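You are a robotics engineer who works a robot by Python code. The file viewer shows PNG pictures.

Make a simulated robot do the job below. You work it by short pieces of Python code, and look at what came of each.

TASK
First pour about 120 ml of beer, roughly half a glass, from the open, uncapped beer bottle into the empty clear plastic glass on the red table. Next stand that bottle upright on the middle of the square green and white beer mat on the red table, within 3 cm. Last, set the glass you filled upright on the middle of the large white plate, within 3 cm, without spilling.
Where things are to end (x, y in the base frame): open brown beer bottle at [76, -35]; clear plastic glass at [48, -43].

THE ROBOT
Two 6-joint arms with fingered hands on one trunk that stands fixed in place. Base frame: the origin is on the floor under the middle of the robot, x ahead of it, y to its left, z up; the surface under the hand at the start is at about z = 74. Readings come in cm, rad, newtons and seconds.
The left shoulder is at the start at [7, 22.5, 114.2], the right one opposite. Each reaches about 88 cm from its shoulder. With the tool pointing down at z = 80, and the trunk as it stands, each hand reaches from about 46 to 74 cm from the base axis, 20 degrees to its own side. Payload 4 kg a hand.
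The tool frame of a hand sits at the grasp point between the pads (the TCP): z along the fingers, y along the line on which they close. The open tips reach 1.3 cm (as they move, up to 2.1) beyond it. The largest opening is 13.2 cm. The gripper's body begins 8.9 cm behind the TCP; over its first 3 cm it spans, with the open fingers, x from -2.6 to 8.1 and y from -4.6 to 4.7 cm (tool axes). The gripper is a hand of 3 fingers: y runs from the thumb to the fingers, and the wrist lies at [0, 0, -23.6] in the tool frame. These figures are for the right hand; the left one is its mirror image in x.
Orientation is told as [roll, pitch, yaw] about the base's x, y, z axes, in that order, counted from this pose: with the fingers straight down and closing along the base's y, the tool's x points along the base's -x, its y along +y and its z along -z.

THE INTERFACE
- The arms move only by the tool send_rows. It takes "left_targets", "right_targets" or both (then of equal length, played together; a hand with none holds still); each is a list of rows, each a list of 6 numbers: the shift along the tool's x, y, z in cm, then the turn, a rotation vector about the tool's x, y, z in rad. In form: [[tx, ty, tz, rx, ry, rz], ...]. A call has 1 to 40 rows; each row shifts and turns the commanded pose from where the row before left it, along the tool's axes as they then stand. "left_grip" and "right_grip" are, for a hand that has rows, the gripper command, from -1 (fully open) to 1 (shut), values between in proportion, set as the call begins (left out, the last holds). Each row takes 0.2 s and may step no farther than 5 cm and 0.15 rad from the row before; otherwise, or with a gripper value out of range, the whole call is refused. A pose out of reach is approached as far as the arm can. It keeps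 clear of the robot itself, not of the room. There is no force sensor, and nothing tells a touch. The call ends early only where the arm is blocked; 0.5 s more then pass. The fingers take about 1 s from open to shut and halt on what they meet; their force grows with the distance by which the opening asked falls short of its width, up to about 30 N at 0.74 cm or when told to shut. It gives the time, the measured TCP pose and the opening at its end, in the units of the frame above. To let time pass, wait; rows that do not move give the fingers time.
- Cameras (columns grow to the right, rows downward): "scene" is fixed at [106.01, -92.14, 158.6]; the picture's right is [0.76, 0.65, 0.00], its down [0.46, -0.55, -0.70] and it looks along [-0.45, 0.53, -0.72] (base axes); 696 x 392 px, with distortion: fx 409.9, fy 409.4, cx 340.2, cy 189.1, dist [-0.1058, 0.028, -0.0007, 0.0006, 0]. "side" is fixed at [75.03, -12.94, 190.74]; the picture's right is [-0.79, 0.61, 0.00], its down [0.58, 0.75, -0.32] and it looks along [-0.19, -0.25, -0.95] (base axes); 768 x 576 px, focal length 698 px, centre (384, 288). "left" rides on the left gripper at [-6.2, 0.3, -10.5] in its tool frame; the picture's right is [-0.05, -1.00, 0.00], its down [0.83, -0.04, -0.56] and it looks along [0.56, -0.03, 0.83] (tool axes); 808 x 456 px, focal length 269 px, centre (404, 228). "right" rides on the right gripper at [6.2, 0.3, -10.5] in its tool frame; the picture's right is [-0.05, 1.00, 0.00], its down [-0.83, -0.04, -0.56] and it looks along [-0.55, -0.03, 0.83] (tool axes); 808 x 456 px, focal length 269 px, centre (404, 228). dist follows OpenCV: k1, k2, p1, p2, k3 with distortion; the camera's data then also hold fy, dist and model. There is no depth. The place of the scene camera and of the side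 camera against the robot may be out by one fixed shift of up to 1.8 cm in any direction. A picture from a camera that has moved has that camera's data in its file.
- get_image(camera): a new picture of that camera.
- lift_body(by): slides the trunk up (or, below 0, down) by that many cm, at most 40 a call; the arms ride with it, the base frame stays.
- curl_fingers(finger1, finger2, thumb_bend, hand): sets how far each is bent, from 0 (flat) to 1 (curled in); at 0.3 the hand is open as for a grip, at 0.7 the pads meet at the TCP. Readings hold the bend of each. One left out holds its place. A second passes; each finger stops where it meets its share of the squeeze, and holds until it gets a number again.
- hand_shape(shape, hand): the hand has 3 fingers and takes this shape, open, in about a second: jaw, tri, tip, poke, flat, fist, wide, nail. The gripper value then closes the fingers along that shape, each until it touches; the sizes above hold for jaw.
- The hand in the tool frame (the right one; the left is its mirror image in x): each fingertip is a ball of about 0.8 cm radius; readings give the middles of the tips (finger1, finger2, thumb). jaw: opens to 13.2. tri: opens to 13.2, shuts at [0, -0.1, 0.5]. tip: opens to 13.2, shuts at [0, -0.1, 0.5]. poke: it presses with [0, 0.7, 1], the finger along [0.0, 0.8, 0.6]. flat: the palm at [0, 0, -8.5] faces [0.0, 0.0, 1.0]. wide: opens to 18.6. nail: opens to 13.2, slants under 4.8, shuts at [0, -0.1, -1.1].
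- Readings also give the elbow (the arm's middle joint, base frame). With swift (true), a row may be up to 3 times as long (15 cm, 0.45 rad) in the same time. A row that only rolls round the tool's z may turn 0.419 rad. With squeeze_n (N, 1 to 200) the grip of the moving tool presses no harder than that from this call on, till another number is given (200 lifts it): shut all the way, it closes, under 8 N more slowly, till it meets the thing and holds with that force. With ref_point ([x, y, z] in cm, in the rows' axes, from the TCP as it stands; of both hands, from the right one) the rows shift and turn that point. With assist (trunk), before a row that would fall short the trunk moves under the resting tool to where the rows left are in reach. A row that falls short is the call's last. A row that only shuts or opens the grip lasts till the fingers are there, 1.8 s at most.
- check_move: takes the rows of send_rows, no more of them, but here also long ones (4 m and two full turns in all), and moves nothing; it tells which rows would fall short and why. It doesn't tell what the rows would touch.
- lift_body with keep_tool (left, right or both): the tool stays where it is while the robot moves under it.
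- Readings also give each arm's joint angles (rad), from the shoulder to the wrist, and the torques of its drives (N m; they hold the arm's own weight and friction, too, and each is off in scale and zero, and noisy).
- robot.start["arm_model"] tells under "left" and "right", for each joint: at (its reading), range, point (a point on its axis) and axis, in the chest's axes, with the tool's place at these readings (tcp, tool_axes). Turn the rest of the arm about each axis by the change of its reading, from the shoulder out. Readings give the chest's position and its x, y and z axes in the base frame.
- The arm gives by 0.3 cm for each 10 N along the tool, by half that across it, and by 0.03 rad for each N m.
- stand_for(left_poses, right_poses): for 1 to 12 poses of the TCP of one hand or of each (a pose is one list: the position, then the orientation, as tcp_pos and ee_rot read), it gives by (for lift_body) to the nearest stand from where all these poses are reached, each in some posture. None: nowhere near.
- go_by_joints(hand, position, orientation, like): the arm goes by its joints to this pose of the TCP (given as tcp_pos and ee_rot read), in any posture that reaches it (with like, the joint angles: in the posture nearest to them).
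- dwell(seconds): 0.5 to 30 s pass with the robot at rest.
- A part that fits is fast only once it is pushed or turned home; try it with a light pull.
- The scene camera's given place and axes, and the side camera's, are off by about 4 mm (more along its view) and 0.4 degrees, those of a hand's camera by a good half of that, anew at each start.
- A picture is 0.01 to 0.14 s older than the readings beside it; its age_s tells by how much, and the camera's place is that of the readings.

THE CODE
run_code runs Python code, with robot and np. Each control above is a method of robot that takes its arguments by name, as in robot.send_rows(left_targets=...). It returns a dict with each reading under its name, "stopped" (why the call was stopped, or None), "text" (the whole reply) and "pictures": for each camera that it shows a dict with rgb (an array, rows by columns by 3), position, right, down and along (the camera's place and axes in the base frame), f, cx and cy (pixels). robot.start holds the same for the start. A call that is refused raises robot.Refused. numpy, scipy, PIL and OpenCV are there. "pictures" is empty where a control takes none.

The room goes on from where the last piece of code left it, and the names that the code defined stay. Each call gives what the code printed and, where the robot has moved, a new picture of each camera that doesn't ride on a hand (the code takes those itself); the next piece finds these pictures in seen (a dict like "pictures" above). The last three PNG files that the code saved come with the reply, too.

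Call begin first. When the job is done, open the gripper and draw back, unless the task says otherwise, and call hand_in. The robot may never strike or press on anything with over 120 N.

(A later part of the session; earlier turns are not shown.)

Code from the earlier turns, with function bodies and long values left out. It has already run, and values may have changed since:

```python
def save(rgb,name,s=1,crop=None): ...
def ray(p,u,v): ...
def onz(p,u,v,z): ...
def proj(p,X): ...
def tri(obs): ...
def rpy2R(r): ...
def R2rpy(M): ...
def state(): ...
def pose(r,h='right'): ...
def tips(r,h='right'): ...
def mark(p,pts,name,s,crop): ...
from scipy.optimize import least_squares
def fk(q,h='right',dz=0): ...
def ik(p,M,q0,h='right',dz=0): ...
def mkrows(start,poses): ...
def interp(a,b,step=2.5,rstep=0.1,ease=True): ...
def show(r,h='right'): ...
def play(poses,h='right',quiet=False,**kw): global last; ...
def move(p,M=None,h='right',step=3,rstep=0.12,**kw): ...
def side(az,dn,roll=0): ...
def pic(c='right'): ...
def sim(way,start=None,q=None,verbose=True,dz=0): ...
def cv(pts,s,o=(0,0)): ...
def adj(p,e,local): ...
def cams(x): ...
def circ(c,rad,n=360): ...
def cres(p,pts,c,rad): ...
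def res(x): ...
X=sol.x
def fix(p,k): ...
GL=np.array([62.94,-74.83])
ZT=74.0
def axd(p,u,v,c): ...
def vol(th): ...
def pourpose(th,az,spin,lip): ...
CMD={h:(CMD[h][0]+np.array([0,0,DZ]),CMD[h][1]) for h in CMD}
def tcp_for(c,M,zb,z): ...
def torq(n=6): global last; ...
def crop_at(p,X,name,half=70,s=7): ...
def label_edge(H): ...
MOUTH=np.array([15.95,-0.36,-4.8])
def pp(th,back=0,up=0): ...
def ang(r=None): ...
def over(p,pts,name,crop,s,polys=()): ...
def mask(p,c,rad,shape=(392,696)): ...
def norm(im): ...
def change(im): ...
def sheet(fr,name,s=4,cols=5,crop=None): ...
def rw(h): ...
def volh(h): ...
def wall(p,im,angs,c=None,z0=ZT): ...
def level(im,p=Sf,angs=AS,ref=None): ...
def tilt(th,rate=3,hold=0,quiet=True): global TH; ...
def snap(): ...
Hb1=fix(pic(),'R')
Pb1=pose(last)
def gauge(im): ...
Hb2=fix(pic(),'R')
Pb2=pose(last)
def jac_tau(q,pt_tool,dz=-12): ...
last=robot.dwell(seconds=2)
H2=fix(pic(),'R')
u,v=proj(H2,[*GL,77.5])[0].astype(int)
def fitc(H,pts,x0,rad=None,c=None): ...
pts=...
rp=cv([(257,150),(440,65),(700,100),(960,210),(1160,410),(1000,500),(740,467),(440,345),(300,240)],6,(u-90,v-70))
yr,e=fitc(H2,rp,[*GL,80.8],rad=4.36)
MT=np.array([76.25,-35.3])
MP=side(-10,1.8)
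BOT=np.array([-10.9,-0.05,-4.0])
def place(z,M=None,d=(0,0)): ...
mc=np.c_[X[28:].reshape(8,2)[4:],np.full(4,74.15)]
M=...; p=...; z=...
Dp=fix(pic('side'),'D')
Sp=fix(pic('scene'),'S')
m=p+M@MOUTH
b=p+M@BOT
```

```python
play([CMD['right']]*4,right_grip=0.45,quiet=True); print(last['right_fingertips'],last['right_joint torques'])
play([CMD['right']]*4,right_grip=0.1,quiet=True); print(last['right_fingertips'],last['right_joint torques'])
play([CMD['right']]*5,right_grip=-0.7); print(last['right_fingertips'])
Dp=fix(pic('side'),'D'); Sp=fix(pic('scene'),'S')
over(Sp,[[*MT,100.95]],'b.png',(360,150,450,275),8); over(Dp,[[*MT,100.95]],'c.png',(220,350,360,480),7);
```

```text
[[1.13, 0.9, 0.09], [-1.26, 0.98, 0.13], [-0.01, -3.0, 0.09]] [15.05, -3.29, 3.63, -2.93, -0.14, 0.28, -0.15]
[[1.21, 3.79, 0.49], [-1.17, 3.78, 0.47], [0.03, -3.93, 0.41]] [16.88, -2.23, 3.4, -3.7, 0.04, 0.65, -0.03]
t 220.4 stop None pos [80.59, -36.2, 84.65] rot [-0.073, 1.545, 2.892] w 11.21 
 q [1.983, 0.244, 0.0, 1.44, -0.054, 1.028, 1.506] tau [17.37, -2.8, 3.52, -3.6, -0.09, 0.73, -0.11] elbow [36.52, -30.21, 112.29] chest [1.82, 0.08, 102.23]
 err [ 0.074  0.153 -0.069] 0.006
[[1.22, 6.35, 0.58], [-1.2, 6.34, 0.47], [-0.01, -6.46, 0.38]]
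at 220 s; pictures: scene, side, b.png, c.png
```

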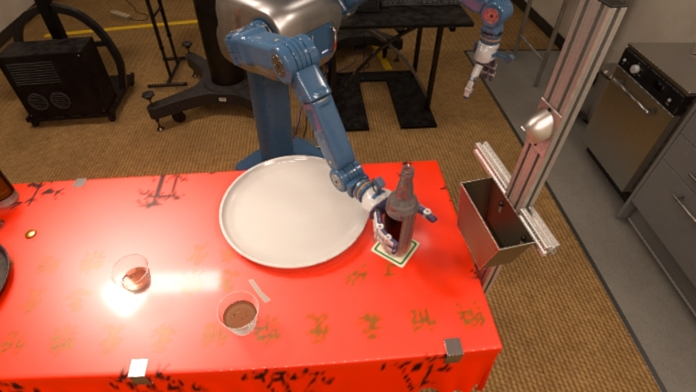

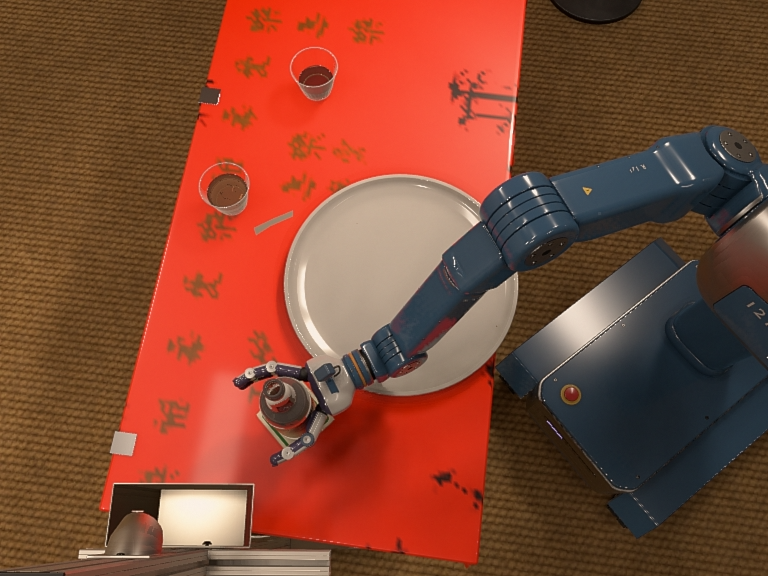

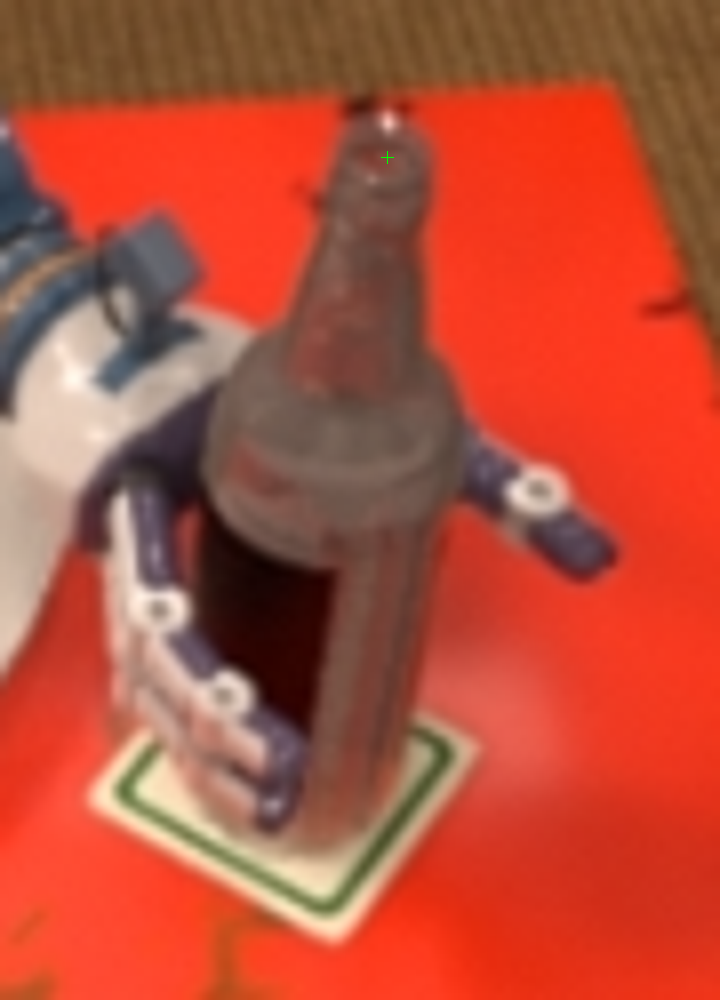

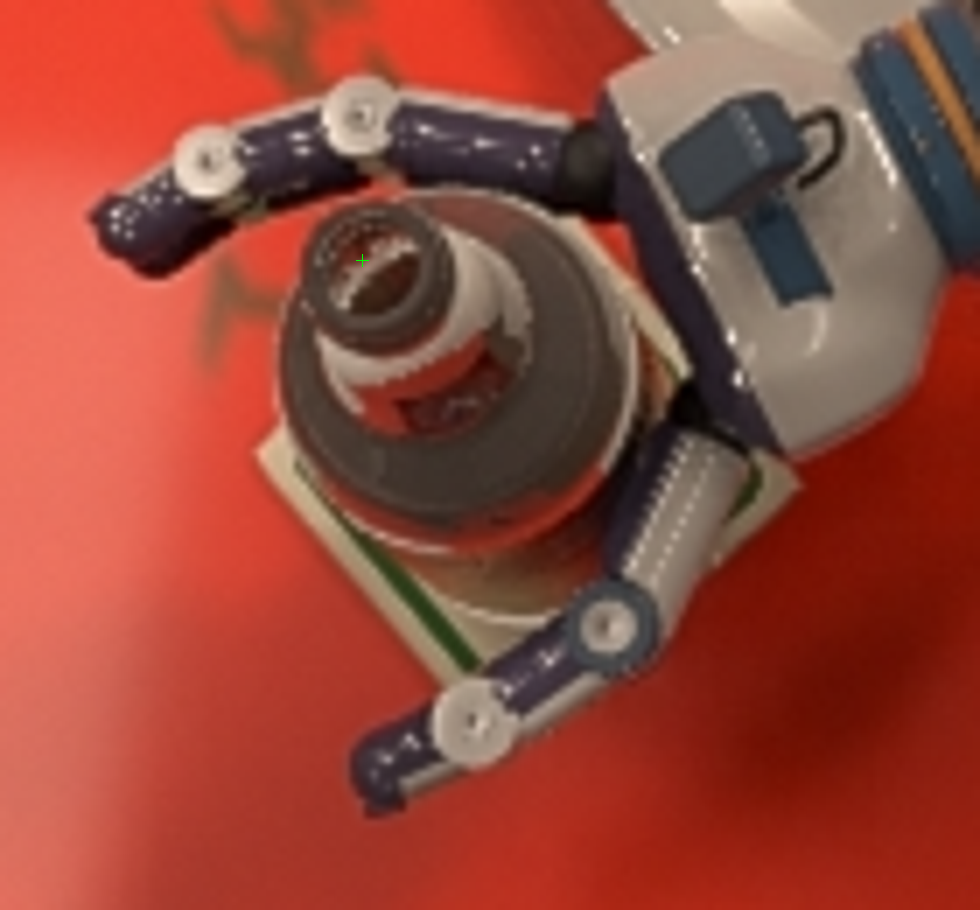

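```python
p0,M0=CMD['right']
move(p0-13*np.array([np.cos(np.radians(10)),-np.sin(np.radians(10)),0])+[0,0,0.5],M0,step=1.5,quiet=True)
Hm=fix(pic(),'R'); over(Hm,[],'a.png',(200,0,600,400),2,[circ([*MT,74.15],3.65,60),mc])
move([63,-37,90],side(-20,8))
last=robot.lift_body(by=12); show(last)
pm,Mm=pose(last); DZ2=last['chest position'][2]-102.23
CMD['right']=(CMD['right'][0]+np.array([0.2,0,DZ2]),CMD['right'][1]); print(pm-CMD['right'][0])
MGL=side(-47,20); GC=np.array([63.0,-74.86,78.3])
def gp(c,M,zb=-0.3): return np.array(c,float)-M[:,2]*zb
sim([('a',[56,-58,92],side(-42,20)),('pre',gp(GC,MGL,9),MGL),('g',gp(GC,MGL),MGL),('lift',gp(GC,MGL)+[0,0,5],MGL),('over',gp([48,-43.2,83.3],side(-40,20)),side(-40,20)),('down',gp([48,-43.2,78.8],side(-40,20)),side(-40,20)),('back',gp([48,-43.2,78.8],side(-40,20),7),side(-40,20))])
C=cams(X)
print('speck',tri([(C['D'],357.3,223.4),(C['G4'],755/1.8,800/1.8),(C['R1'],1081/1.5,495/1.5)]))
```

```text
t 225.3 stop None pos [63.23, -36.96, 89.68] rot [-0.006, 1.436, 2.782] w 11.21 
 q [2.436, 0.414, 0.0, 2.21, 0.11, 1.3, 1.246] tau [12.44, -5.04, 3.7, -1.8, -0.38, 0.61, -0.06] elbow [28.4, -35.68, 122.96] chest [1.81, 0.06, 102.23]
 err [ 0.23  0.04 -0.32] 0.007
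t 227.3 stop None pos [63.25, -36.89, 101.58] rot [-0.006, 1.436, 2.782] w 11.21 
 q [2.44, 0.421, 0.0, 2.218, 0.106, 1.307, 1.243] tau [12.18, -4.87, 3.7, -1.38, -0.2, 0.61, -0.16] elbow [28.25, -35.59, 134.83] chest [2.25, 0.04, 114.18]
[ 0.05  0.11 -0.37]
a [2.584 1.337 0.    2.019 0.061 1.136 0.53 ] maxstep 0.09 err 0.0 [ 15.793 -53.883 118.504  39.493 -43.14  100.083]
pre [1.952 0.936 0.    1.51  0.029 0.931 1.252] maxstep 0.11 err 0.0 [ 28.147 -48.48  117.862  42.083 -52.432  89.461]
g [1.564 0.744 0.    0.93  0.118 0.599 1.514] maxstep 0.14 err 0.0 [ 32.869 -44.343 110.291  48.044 -58.823  86.28 ]
lift [1.788 0.825 0.    1.095 0.096 0.615 1.357] maxstep 0.08 err 0.0 [ 31.264 -46.191 115.266  48.044 -58.823  91.28 ]
over [1.963 0.496 0.    2.279 0.276 1.628 1.497] maxstep 0.11 err 0.0 [ 36.715 -37.843 121.442  31.201 -29.106  91.28 ]
down [1.799 0.395 0.    2.158 0.32  1.619 1.617] maxstep 0.06 err 0.0 [ 38.949 -34.916 117.156  31.201 -29.105  86.78 ]
back [1.788 0.188 0.    2.364 0.504 1.764 1.828] maxstep 0.07 err 0.0 [ 40.863 -28.53  117.192  25.946 -24.696  89.277]
speck (array([ 47.385, -57.195,  74.466]), [0.11, 0.04, 0.15])
at 227 s; pictures: scene, side, a.png
```

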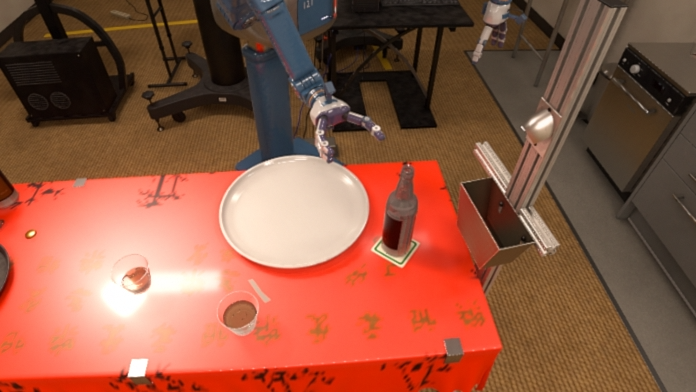

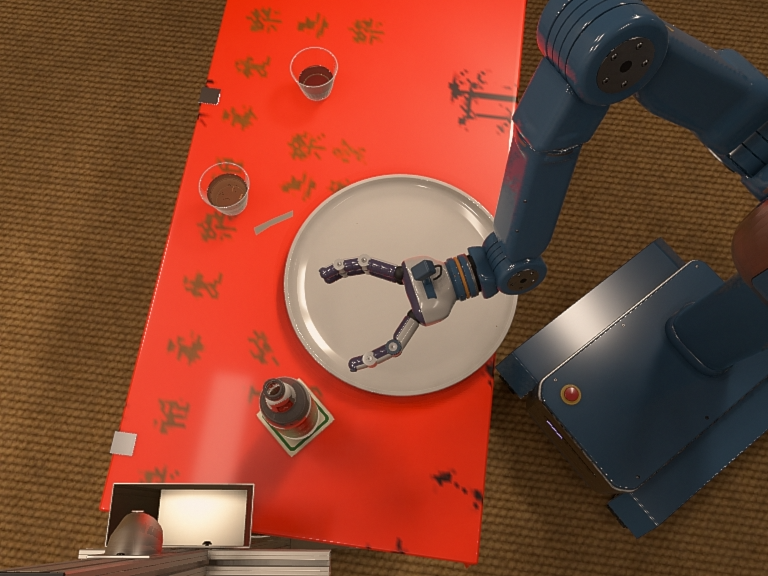

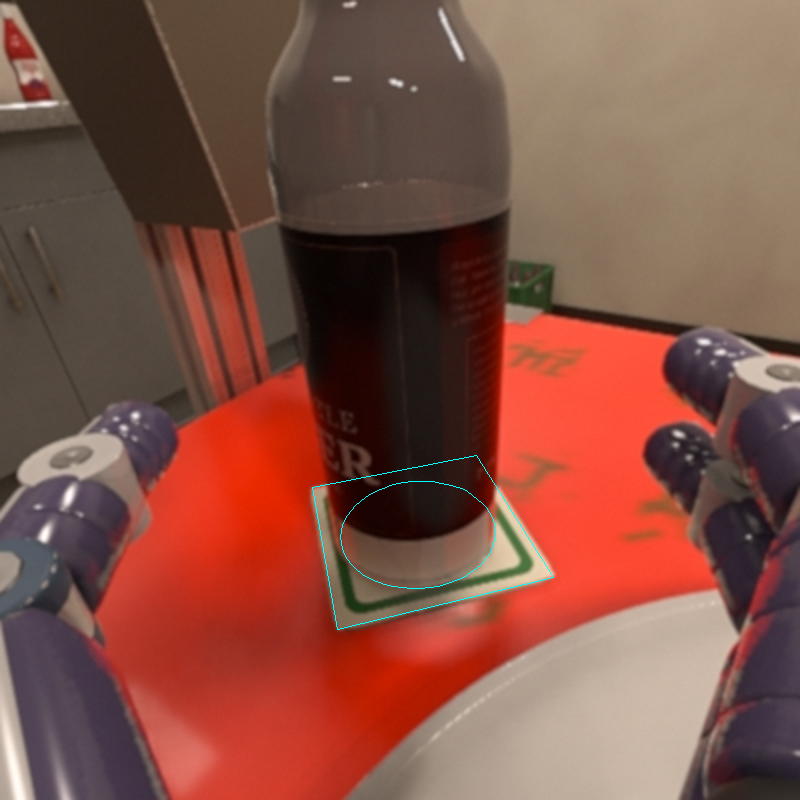

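```python
way=[('a',[60,-58,93],side(-48,18)),('pre',gp(GC,MGL,8),MGL)]
sim(way)
CMD['right']=(CMD['right'][0]+np.array([0,0,-0.2]),CMD['right'][1])
move(way[0][1],way[0][2],right_grip=-1,quiet=True)
move(way[1][1],way[1][2],step=2)
H3=fix(pic(),'R'); u,v=proj(H3,[*GL,77.5])[0].astype(int); print(u,v)
over(H3,[],'a.png',(u-90,v-75,u+90,v+75),6,[circ([*GL,ZT+h],rw(h),60) for h in [0.15,4.15]]+[circ([*GL,80.8],4.36,60)]);
save(H3['rgb'],'b.png',1.4)
```

```text
a [2.33  0.83  0.    1.88  0.319 1.143 0.968] maxstep 0.07 err 0.0 [ 27.283 -46.304 126.361  44.957 -41.296 100.303]
pre [1.916 0.911 0.    1.46  0.037 0.901 1.284] maxstep 0.06 err 0.0 [ 28.899 -47.985 117.385  42.724 -53.119  89.119]
t 233.9 stop None pos [57.81, -69.12, 80.89] rot [-0.023, 1.229, 2.295] w 13.21 
 q [1.897, 0.897, 0.0, 1.459, 0.042, 0.92, 1.311] tau [11.86, -5.45, 3.79, -2.03, -0.14, 0.69, -0.06] elbow [26.98, -47.86, 117.9] chest [2.2, 0.09, 114.36]
 err [-0.063  0.242 -0.146] 0.012
405 164
at 234 s; pictures: scene, side, a.png, b.png
```

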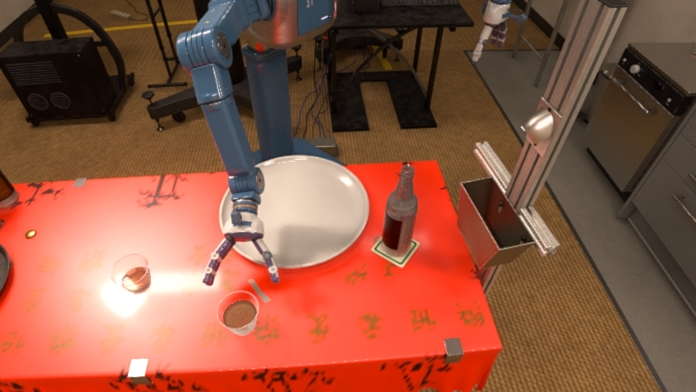

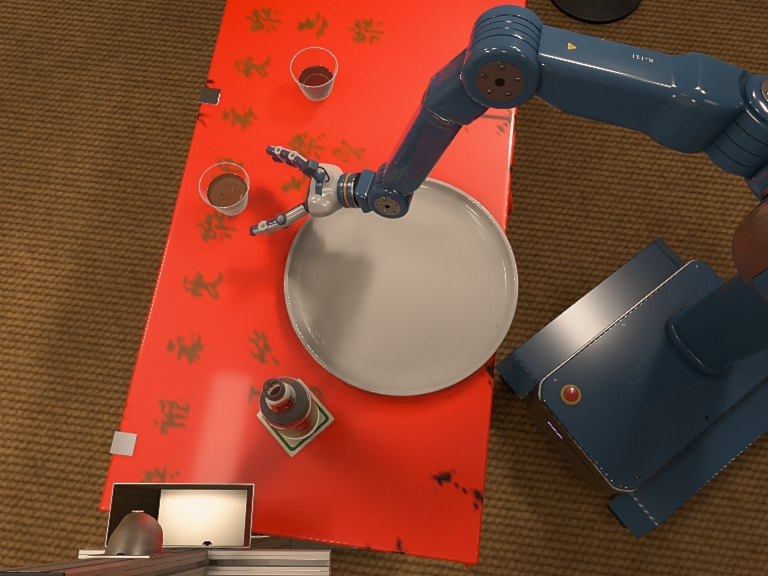

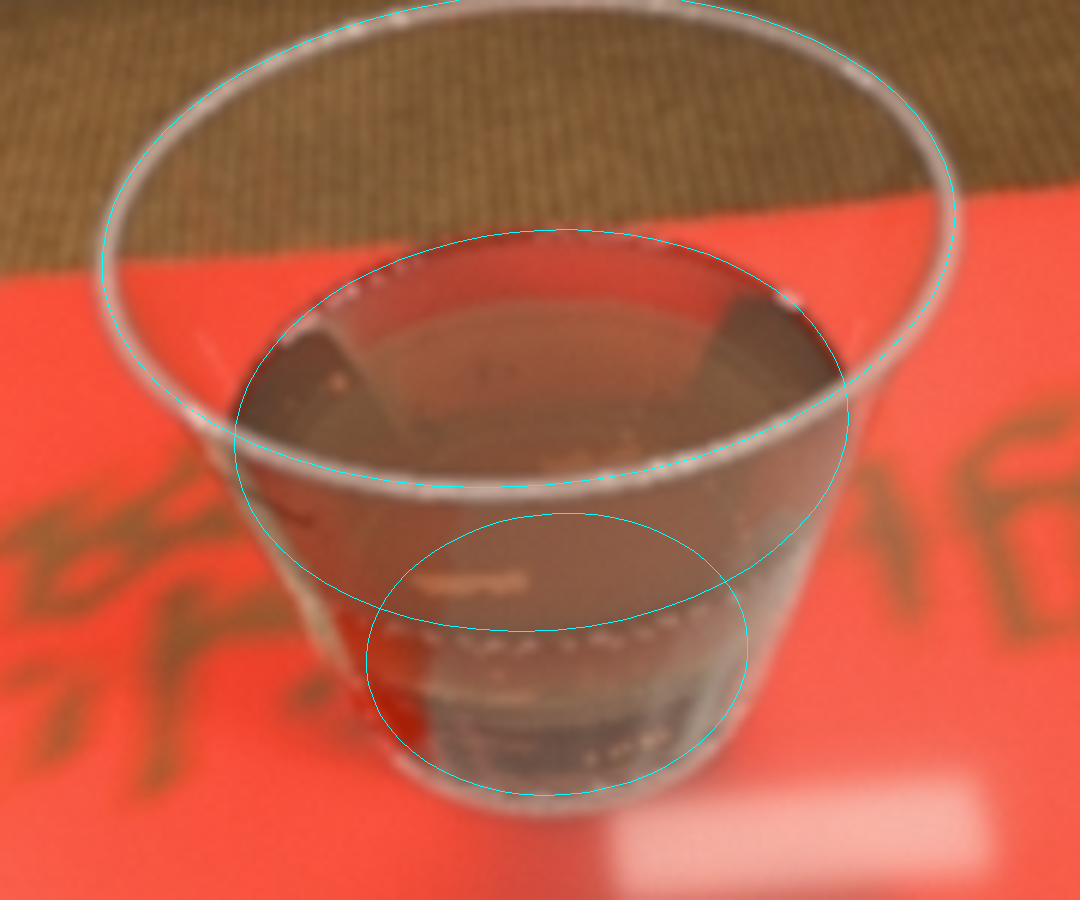

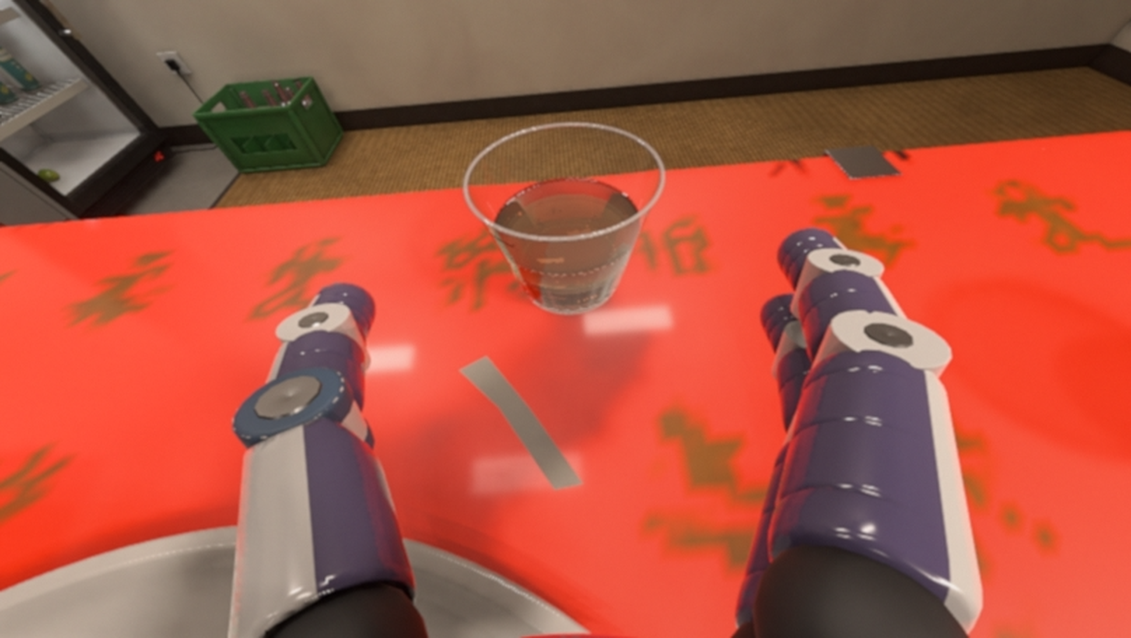

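```python
GC=np.array([62.95,-74.84,78.3])
move(gp(GC,MGL),MGL,step=1.5)
p,M=pose(last); e=gp(GC,MGL)-p
if np.linalg.norm(e)>0.15: move(CMD['right'][0]+e,MGL,step=0.3)
play([CMD['right']]*5,right_grip=-0.42,squeeze_n=5)
p,M=pose(last); print('glass in tool',M.T@(GC-p),last['right_fingertips']); Tn=torq(6); print(Tn[0])
H4=fix(pic(),'R'); over(H4,[],'a.png',(220,80,620,400),3,[circ([*GL,ZT+h],rw(h),60) for h in [4.15]]+[circ([*GL,80.8],4.36,60)]);
over(fix(pic('side'),'D'),[],'b.png',(185,140,305,240),8);
```

```text
t 236.0 stop None pos [63.09, -74.89, 78.21] rot [-0.007, 1.225, 2.317] w 13.21 
 q [1.56, 0.742, 0.0, 0.934, 0.115, 0.613, 1.524] tau [13.96, -1.62, 3.82, -3.45, -0.01, 0.75, -0.03] elbow [30.79, -44.38, 110.98] chest [2.2, 0.09, 114.36]
 err [-0.052  0.156  0.013] 0.005
t 237.1 stop None pos [63.21, -75.04, 78.15] rot [-0.007, 1.227, 2.315] w 13.21 
 q [1.548, 0.738, 0.0, 0.915, 0.12, 0.602, 1.529] tau [13.47, -1.4, 3.91, -4.08, -0.01, 0.68, -0.1] elbow [30.94, -44.21, 110.82] chest [2.21, 0.09, 114.36]
 err [ 0.015  0.162 -0.035] 0.006
t 239.1 stop None pos [63.18, -75.04, 78.13] rot [-0.007, 1.227, 2.315] w 9.3 
 q [1.548, 0.738, 0.0, 0.916, 0.12, 0.602, 1.529] tau [13.86, -1.21, 3.94, -4.14, -0.11, 0.65, -0.03] elbow [30.94, -44.21, 110.82] chest [2.21, 0.09, 114.36]
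 err [-0.015  0.162 -0.055] 0.006
glass in tool [ 0.058  0.031 -0.343] [[1.25, 5.45, 0.47], [-1.21, 5.38, 0.5], [0.04, -5.62, 0.38]]
[13.575 -0.938  3.772 -4.178 -0.04   0.657 -0.042]
at 242 s; pictures: scene, side, a.png, b.png
```

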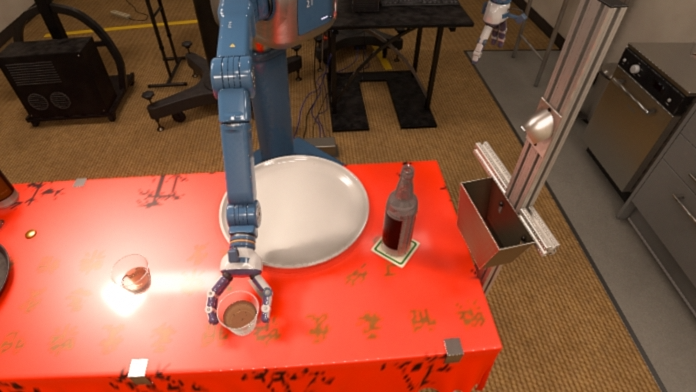

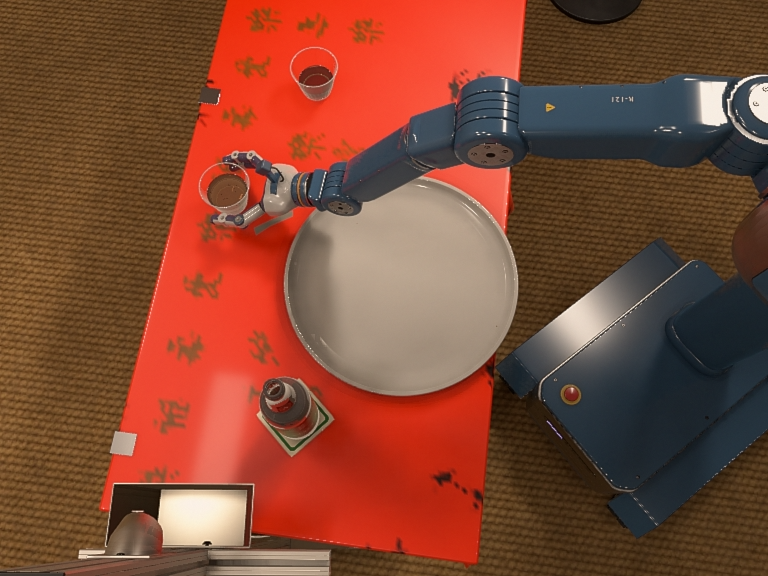

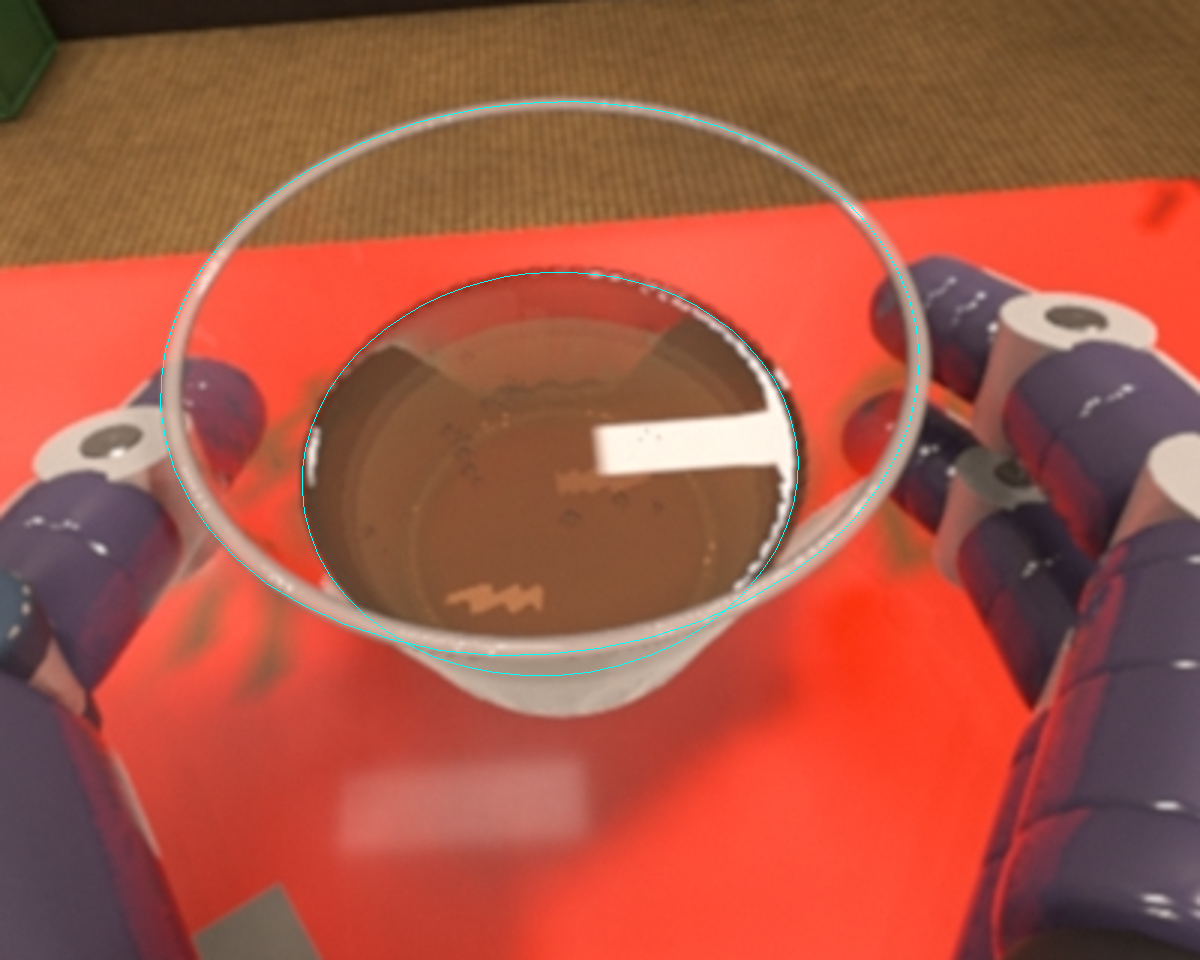

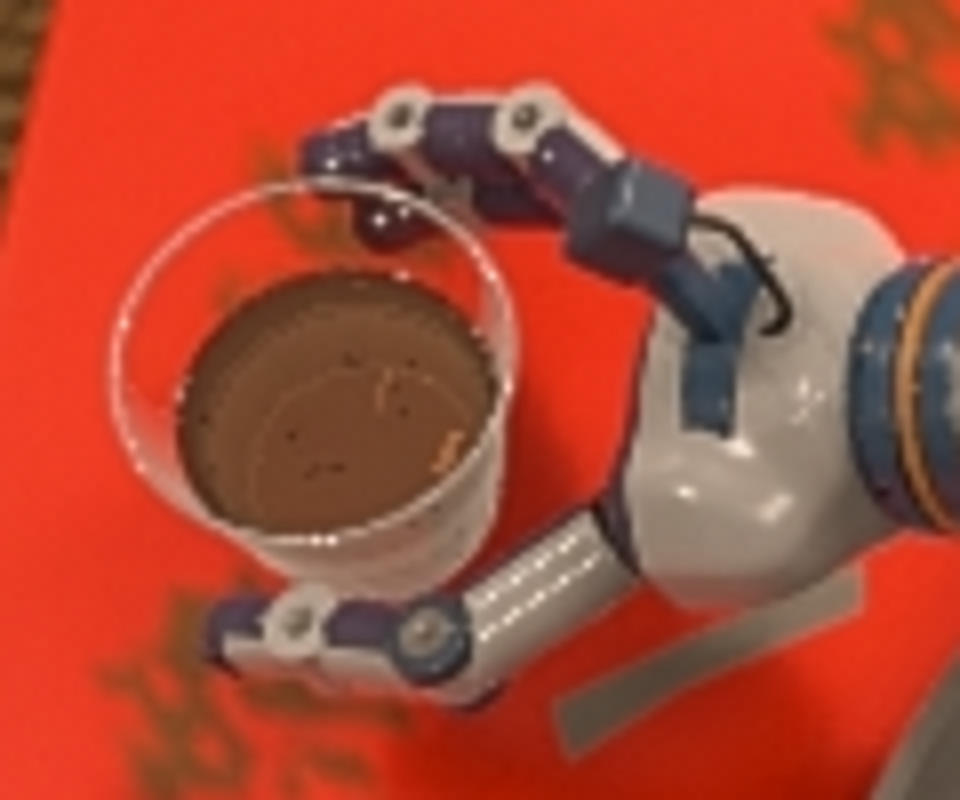

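```python
play([CMD['right']]*10,right_grip=1,squeeze_n=5); print(last['right_fingertips'],last['right_bend'])
last=robot.dwell(seconds=1); print(last['right_fingertips'],last['right_grip_width'])
H5=fix(pic(),'R'); over(H5,[],'a.png',(220,80,620,400),3,[circ([*GL,ZT+h],rw(h),60) for h in [4.15]]+[circ([*GL,80.8],4.36,60)]);
over(fix(pic('side'),'D'),[],'b.png',(185,140,305,240),8);
```

```text
t 245.1 stop None pos [63.18, -75.06, 78.11] rot [-0.006, 1.227, 2.316] w 6.81 
 q [1.548, 0.738, 0.0, 0.915, 0.12, 0.602, 1.527] tau [13.77, -1.25, 3.76, -3.74, -0.05, 0.77, -0.06] elbow [30.94, -44.21, 110.82] chest [2.21, 0.08, 114.36]
 err [-0.015  0.142 -0.075] 0.006
[[1.2, 4.14, 0.57], [-1.19, 3.69, 0.46], [-0.08, -4.68, 0.45]] [0.5, 0.53, 0.48]
[[1.2, 4.14, 0.57], [-1.19, 3.69, 0.46], [-0.08, -4.68, 0.45]] 6.8
at 246 s; pictures: scene, side, a.png, b.png
```

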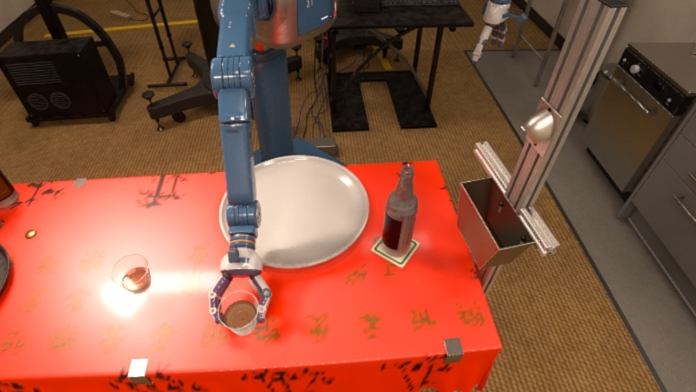

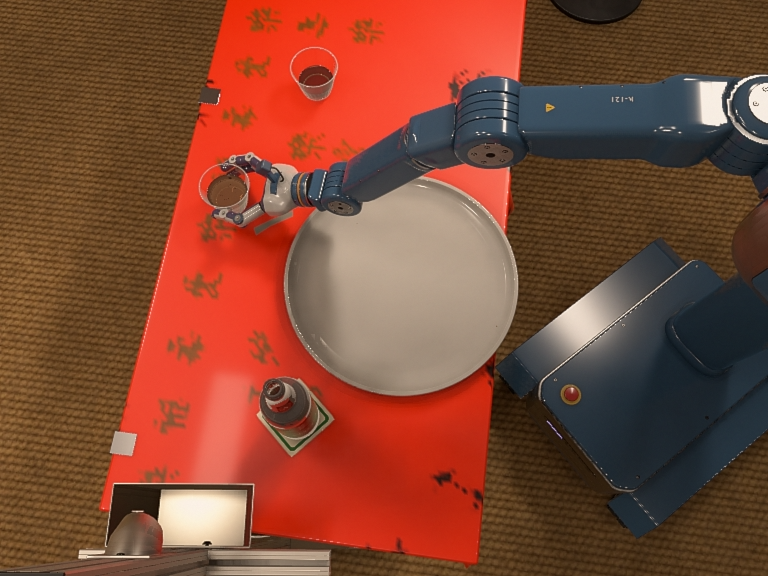

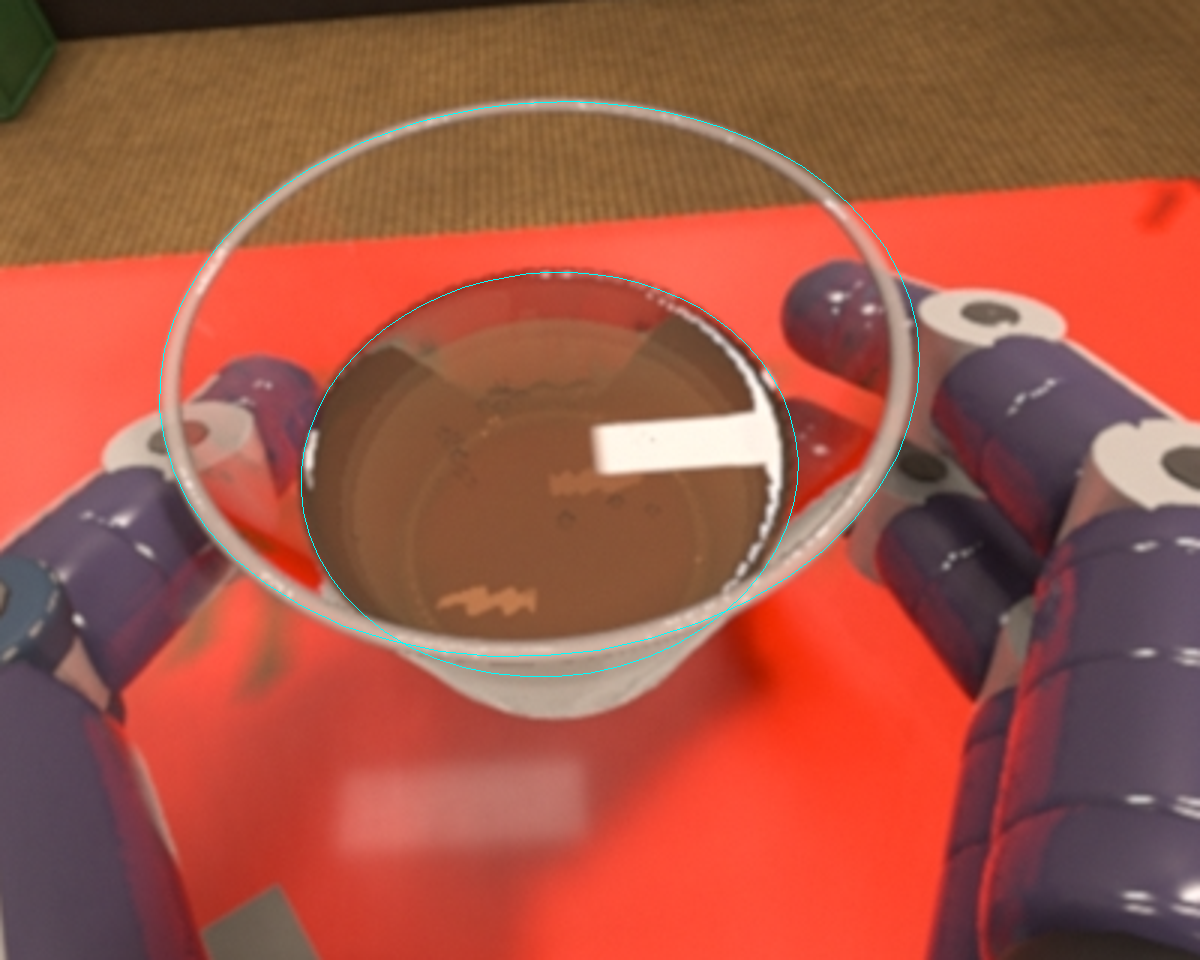

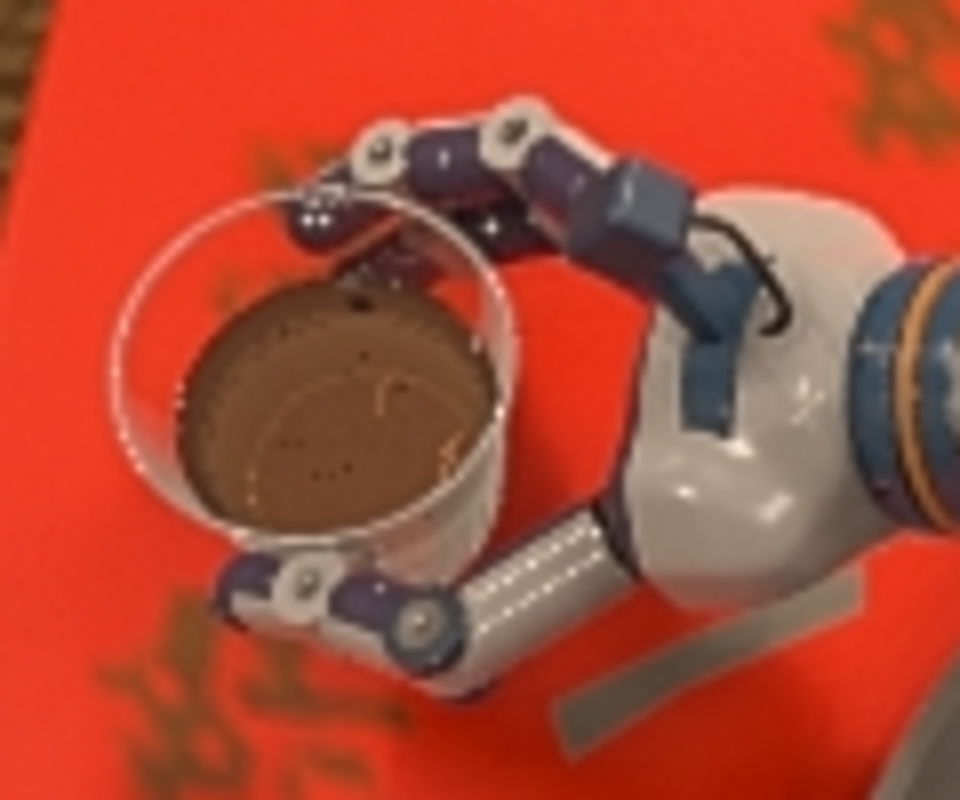

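```python
pg,Mg=pose(last); GBOT=Mg.T@(np.r_[GL,ZT]-pg); GUP=Mg.T@np.array([0,0,1.]); print(GBOT)
move(CMD['right'][0]+[0,0,1.5],MGL,step=0.3)
Tl=torq(6); print(Tl[0]-Tn[0],last['right_fingertips'])
def ghost(name):
    H=fix(pic(),'R'); p,M=pose(last); A=M@Mg.T
    pol=[(circ([*GL,ZT+h],r_,60)-pg)@A.T+p for h,r_ in [(4.15,rw(4.15)),(6.8,4.36)]]
    over(H,[],name,(220,80,620,400),3,pol); return H
H6=ghost('a.png')
```

```text
[-3.981  0.027  1.073]
t 247.9 stop None pos [63.31, -75.2, 79.64] rot [-0.006, 1.227, 2.316] w 6.8 
 q [1.618, 0.763, 0.0, 0.97, 0.106, 0.609, 1.487] tau [14.73, -1.23, 3.73, -4.51, -0.06, 0.9, -0.1] elbow [30.48, -44.64, 112.4] chest [2.23, 0.07, 114.36]
 err [ 0.115  0.002 -0.045] 0.006
[ 0.607 -1.148 -0.052 -0.545 -0.05   0.325 -0.013] [[1.2, 4.14, 0.57], [-1.19, 3.69, 0.46], [-0.08, -4.68, 0.45]]
at 251 s; pictures: scene, side, a.png
```

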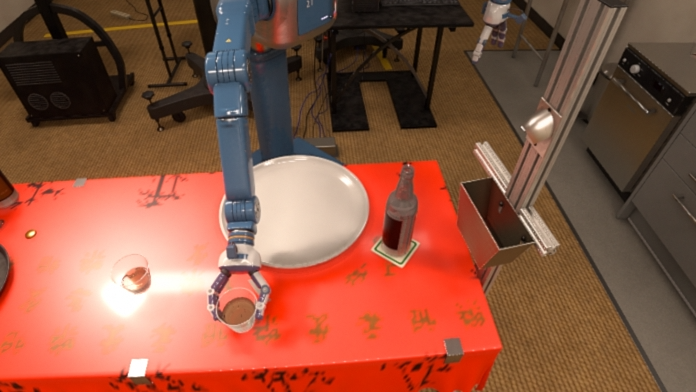

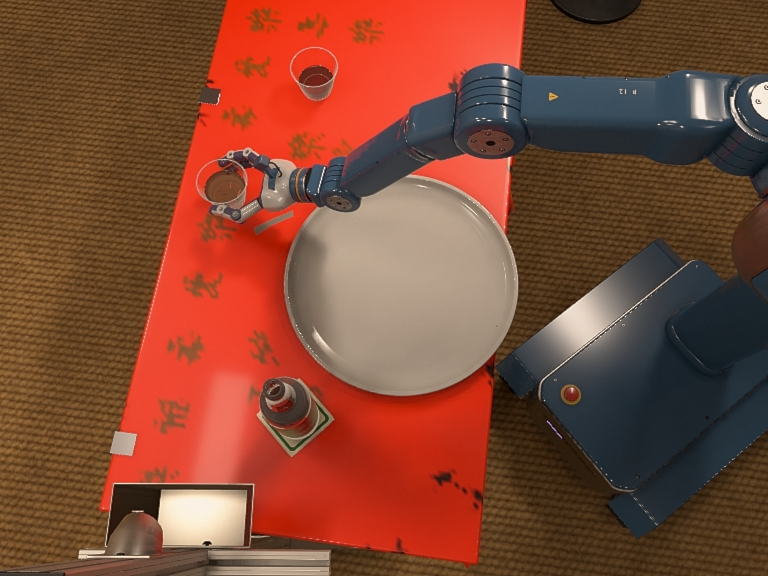

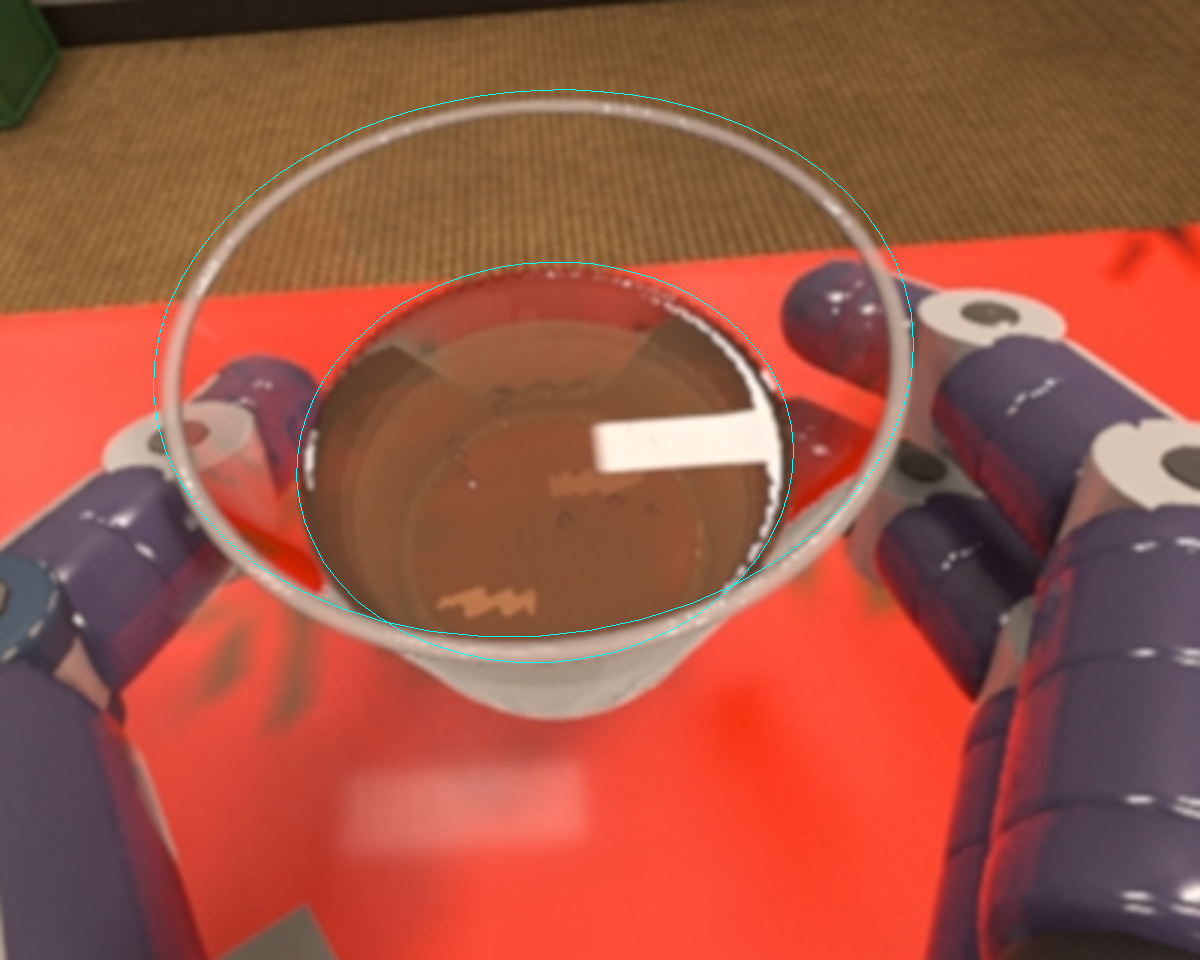

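```python
PC=np.array([48.05,-43.2]); MPL=side(-38,20)
def gpl(z,d=(0,0)): return np.r_[PC+d,z]-MPL@GBOT,MPL
up=CMD['right'][0]+[0,0,4]
path=interp(CMD['right'],(up,MGL),0.8)+interp((up,MGL),gpl(79.3),1.5,0.03)
print(len(path)); sim([('up',up,MGL),('over',*gpl(79.3)),('down',*gpl(74.4))])
path2=interp((up,MGL),gpl(79.3),1.5,0.03); print(len(path2))
move(up,MGL,step=0.8,quiet=True)
ck=robot.check_move(right_targets=mkrows(CMD['right'],path2)); print(ck['text'])
if 'every row is in reach' in ck['text']:
    play(path2)
    move(*gpl(75.6),step=0.7)
    H7=ghost('a.png'); Ta=torq(5); print(Ta[0]); p,M=pose(last); print(p+M@GBOT,M@GUP)
```

```text
44
up [1.806 0.833 0.    1.102 0.095 0.611 1.342] maxstep 0.1 err 0.0 [ 31.041 -46.372 115.618  48.046 -58.96   91.768]
over [1.976 0.558 0.    2.288 0.198 1.633 1.439] maxstep 0.11 err 0.0 [ 35.68  -39.575 121.424  30.842 -29.723  91.491]
down [1.794 0.433 0.    2.157 0.253 1.629 1.586] maxstep 0.06 err 0.0 [ 38.483 -36.041 116.892  30.842 -29.723  86.591]
36
every row is in reach
right fingertips at the last pose, as now bent (base frame): [[46.6, -47.0, 84.2], [46.2, -46.2, 82.0], [51.6, -39.8, 83.2]]
t 261.1 stop None pos [48.43, -43.36, 83.41] rot [-0.004, 1.225, 2.47] w 6.63 
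 q [1.96, 0.532, 0.0, 2.278, 0.216, 1.637, 1.466] tau [11.92, -3.58, 3.69, 2.05, -0.16, 0.99, -0.05] elbow [33.67, -38.71, 122.01] chest [2.22, 0.09, 114.36]
 err [0.085 0.037 0.002] 0.006
t 263.1 stop None pos [48.23, -43.17, 79.66] rot [-0.007, 1.226, 2.467] w 6.63 
 q [1.822, 0.436, 0.0, 2.18, 0.26, 1.635, 1.578] tau [11.73, -3.42, 3.59, 1.71, 0.03, 0.94, -0.08] elbow [35.86, -36.22, 118.63] chest [2.21, 0.08, 114.36]
 err [-0.115  0.227 -0.048] 0.007
[12.528 -2.802  3.406  1.768 -0.014  0.974 -0.096]
[ 47.951 -42.975  75.551] [ 0.002 -0.001  1.   ]
at 266 s; pictures: scene, side, a.png
```

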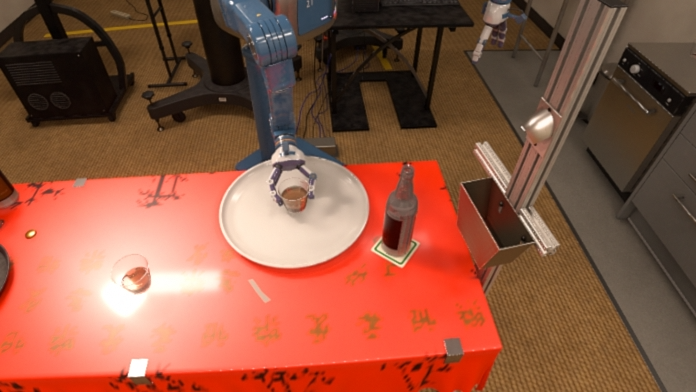

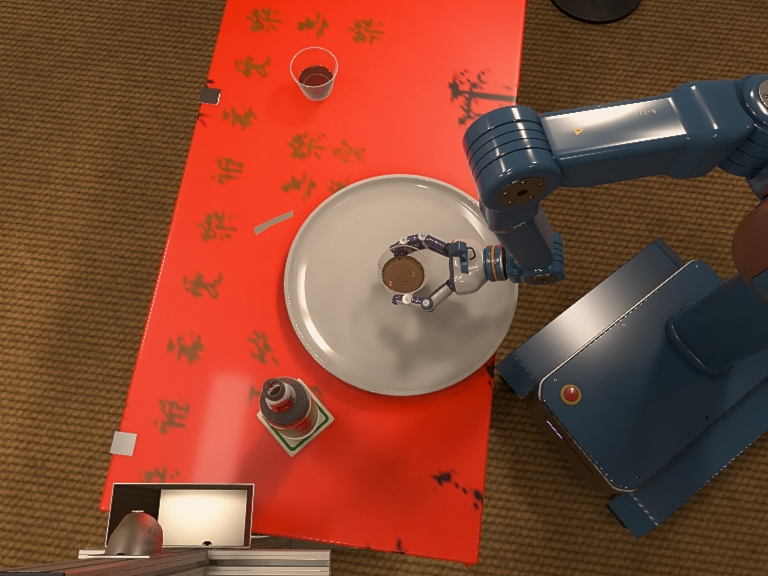

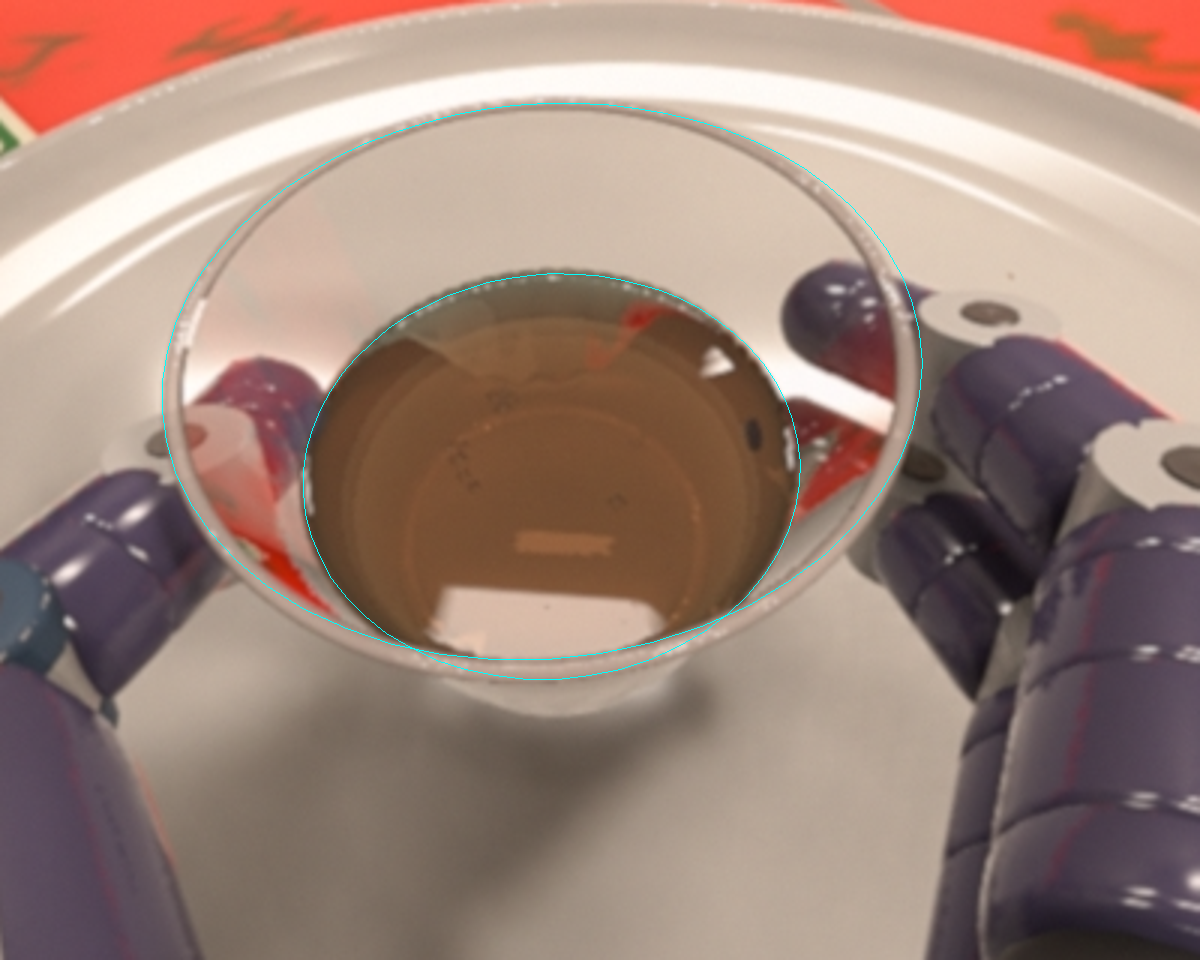

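```python
z=75.1; move(*gpl(z,(0.1,-0.15)),step=0.25,quiet=True)
while z>74.0:
    z-=0.12
    play([gpl(z,(0.1,-0.15))]*2,quiet=True); t=[last['right_joint torques'][5]]; last=robot.dwell(seconds=0.5); t.append(last['right_joint torques'][5]); p,M=pose(last)
    print(round(z,2),(p+M@GBOT).round(2),t,last['right_grip_width'])
    if np.mean(t)<0.72: break
H8=ghost('a.png')
over(fix(pic('scene'),'S'),[],'b.png',(255,165,335,230),10);
```

```text
74.98 [ 48.22 -43.17  74.87] [0.98, 0.99] 6.63
74.86 [ 48.36 -43.21  74.83] [0.94, 0.95] 6.63
74.74 [ 48.28 -43.09  74.8 ] [0.97, 0.93] 6.63
74.62 [ 48.24 -43.31  74.68] [0.83, 0.78] 6.63
74.5 [ 48.17 -43.2   74.51] [0.26, 0.36] 6.55
at 272 s; pictures: scene, side, a.png, b.png
```

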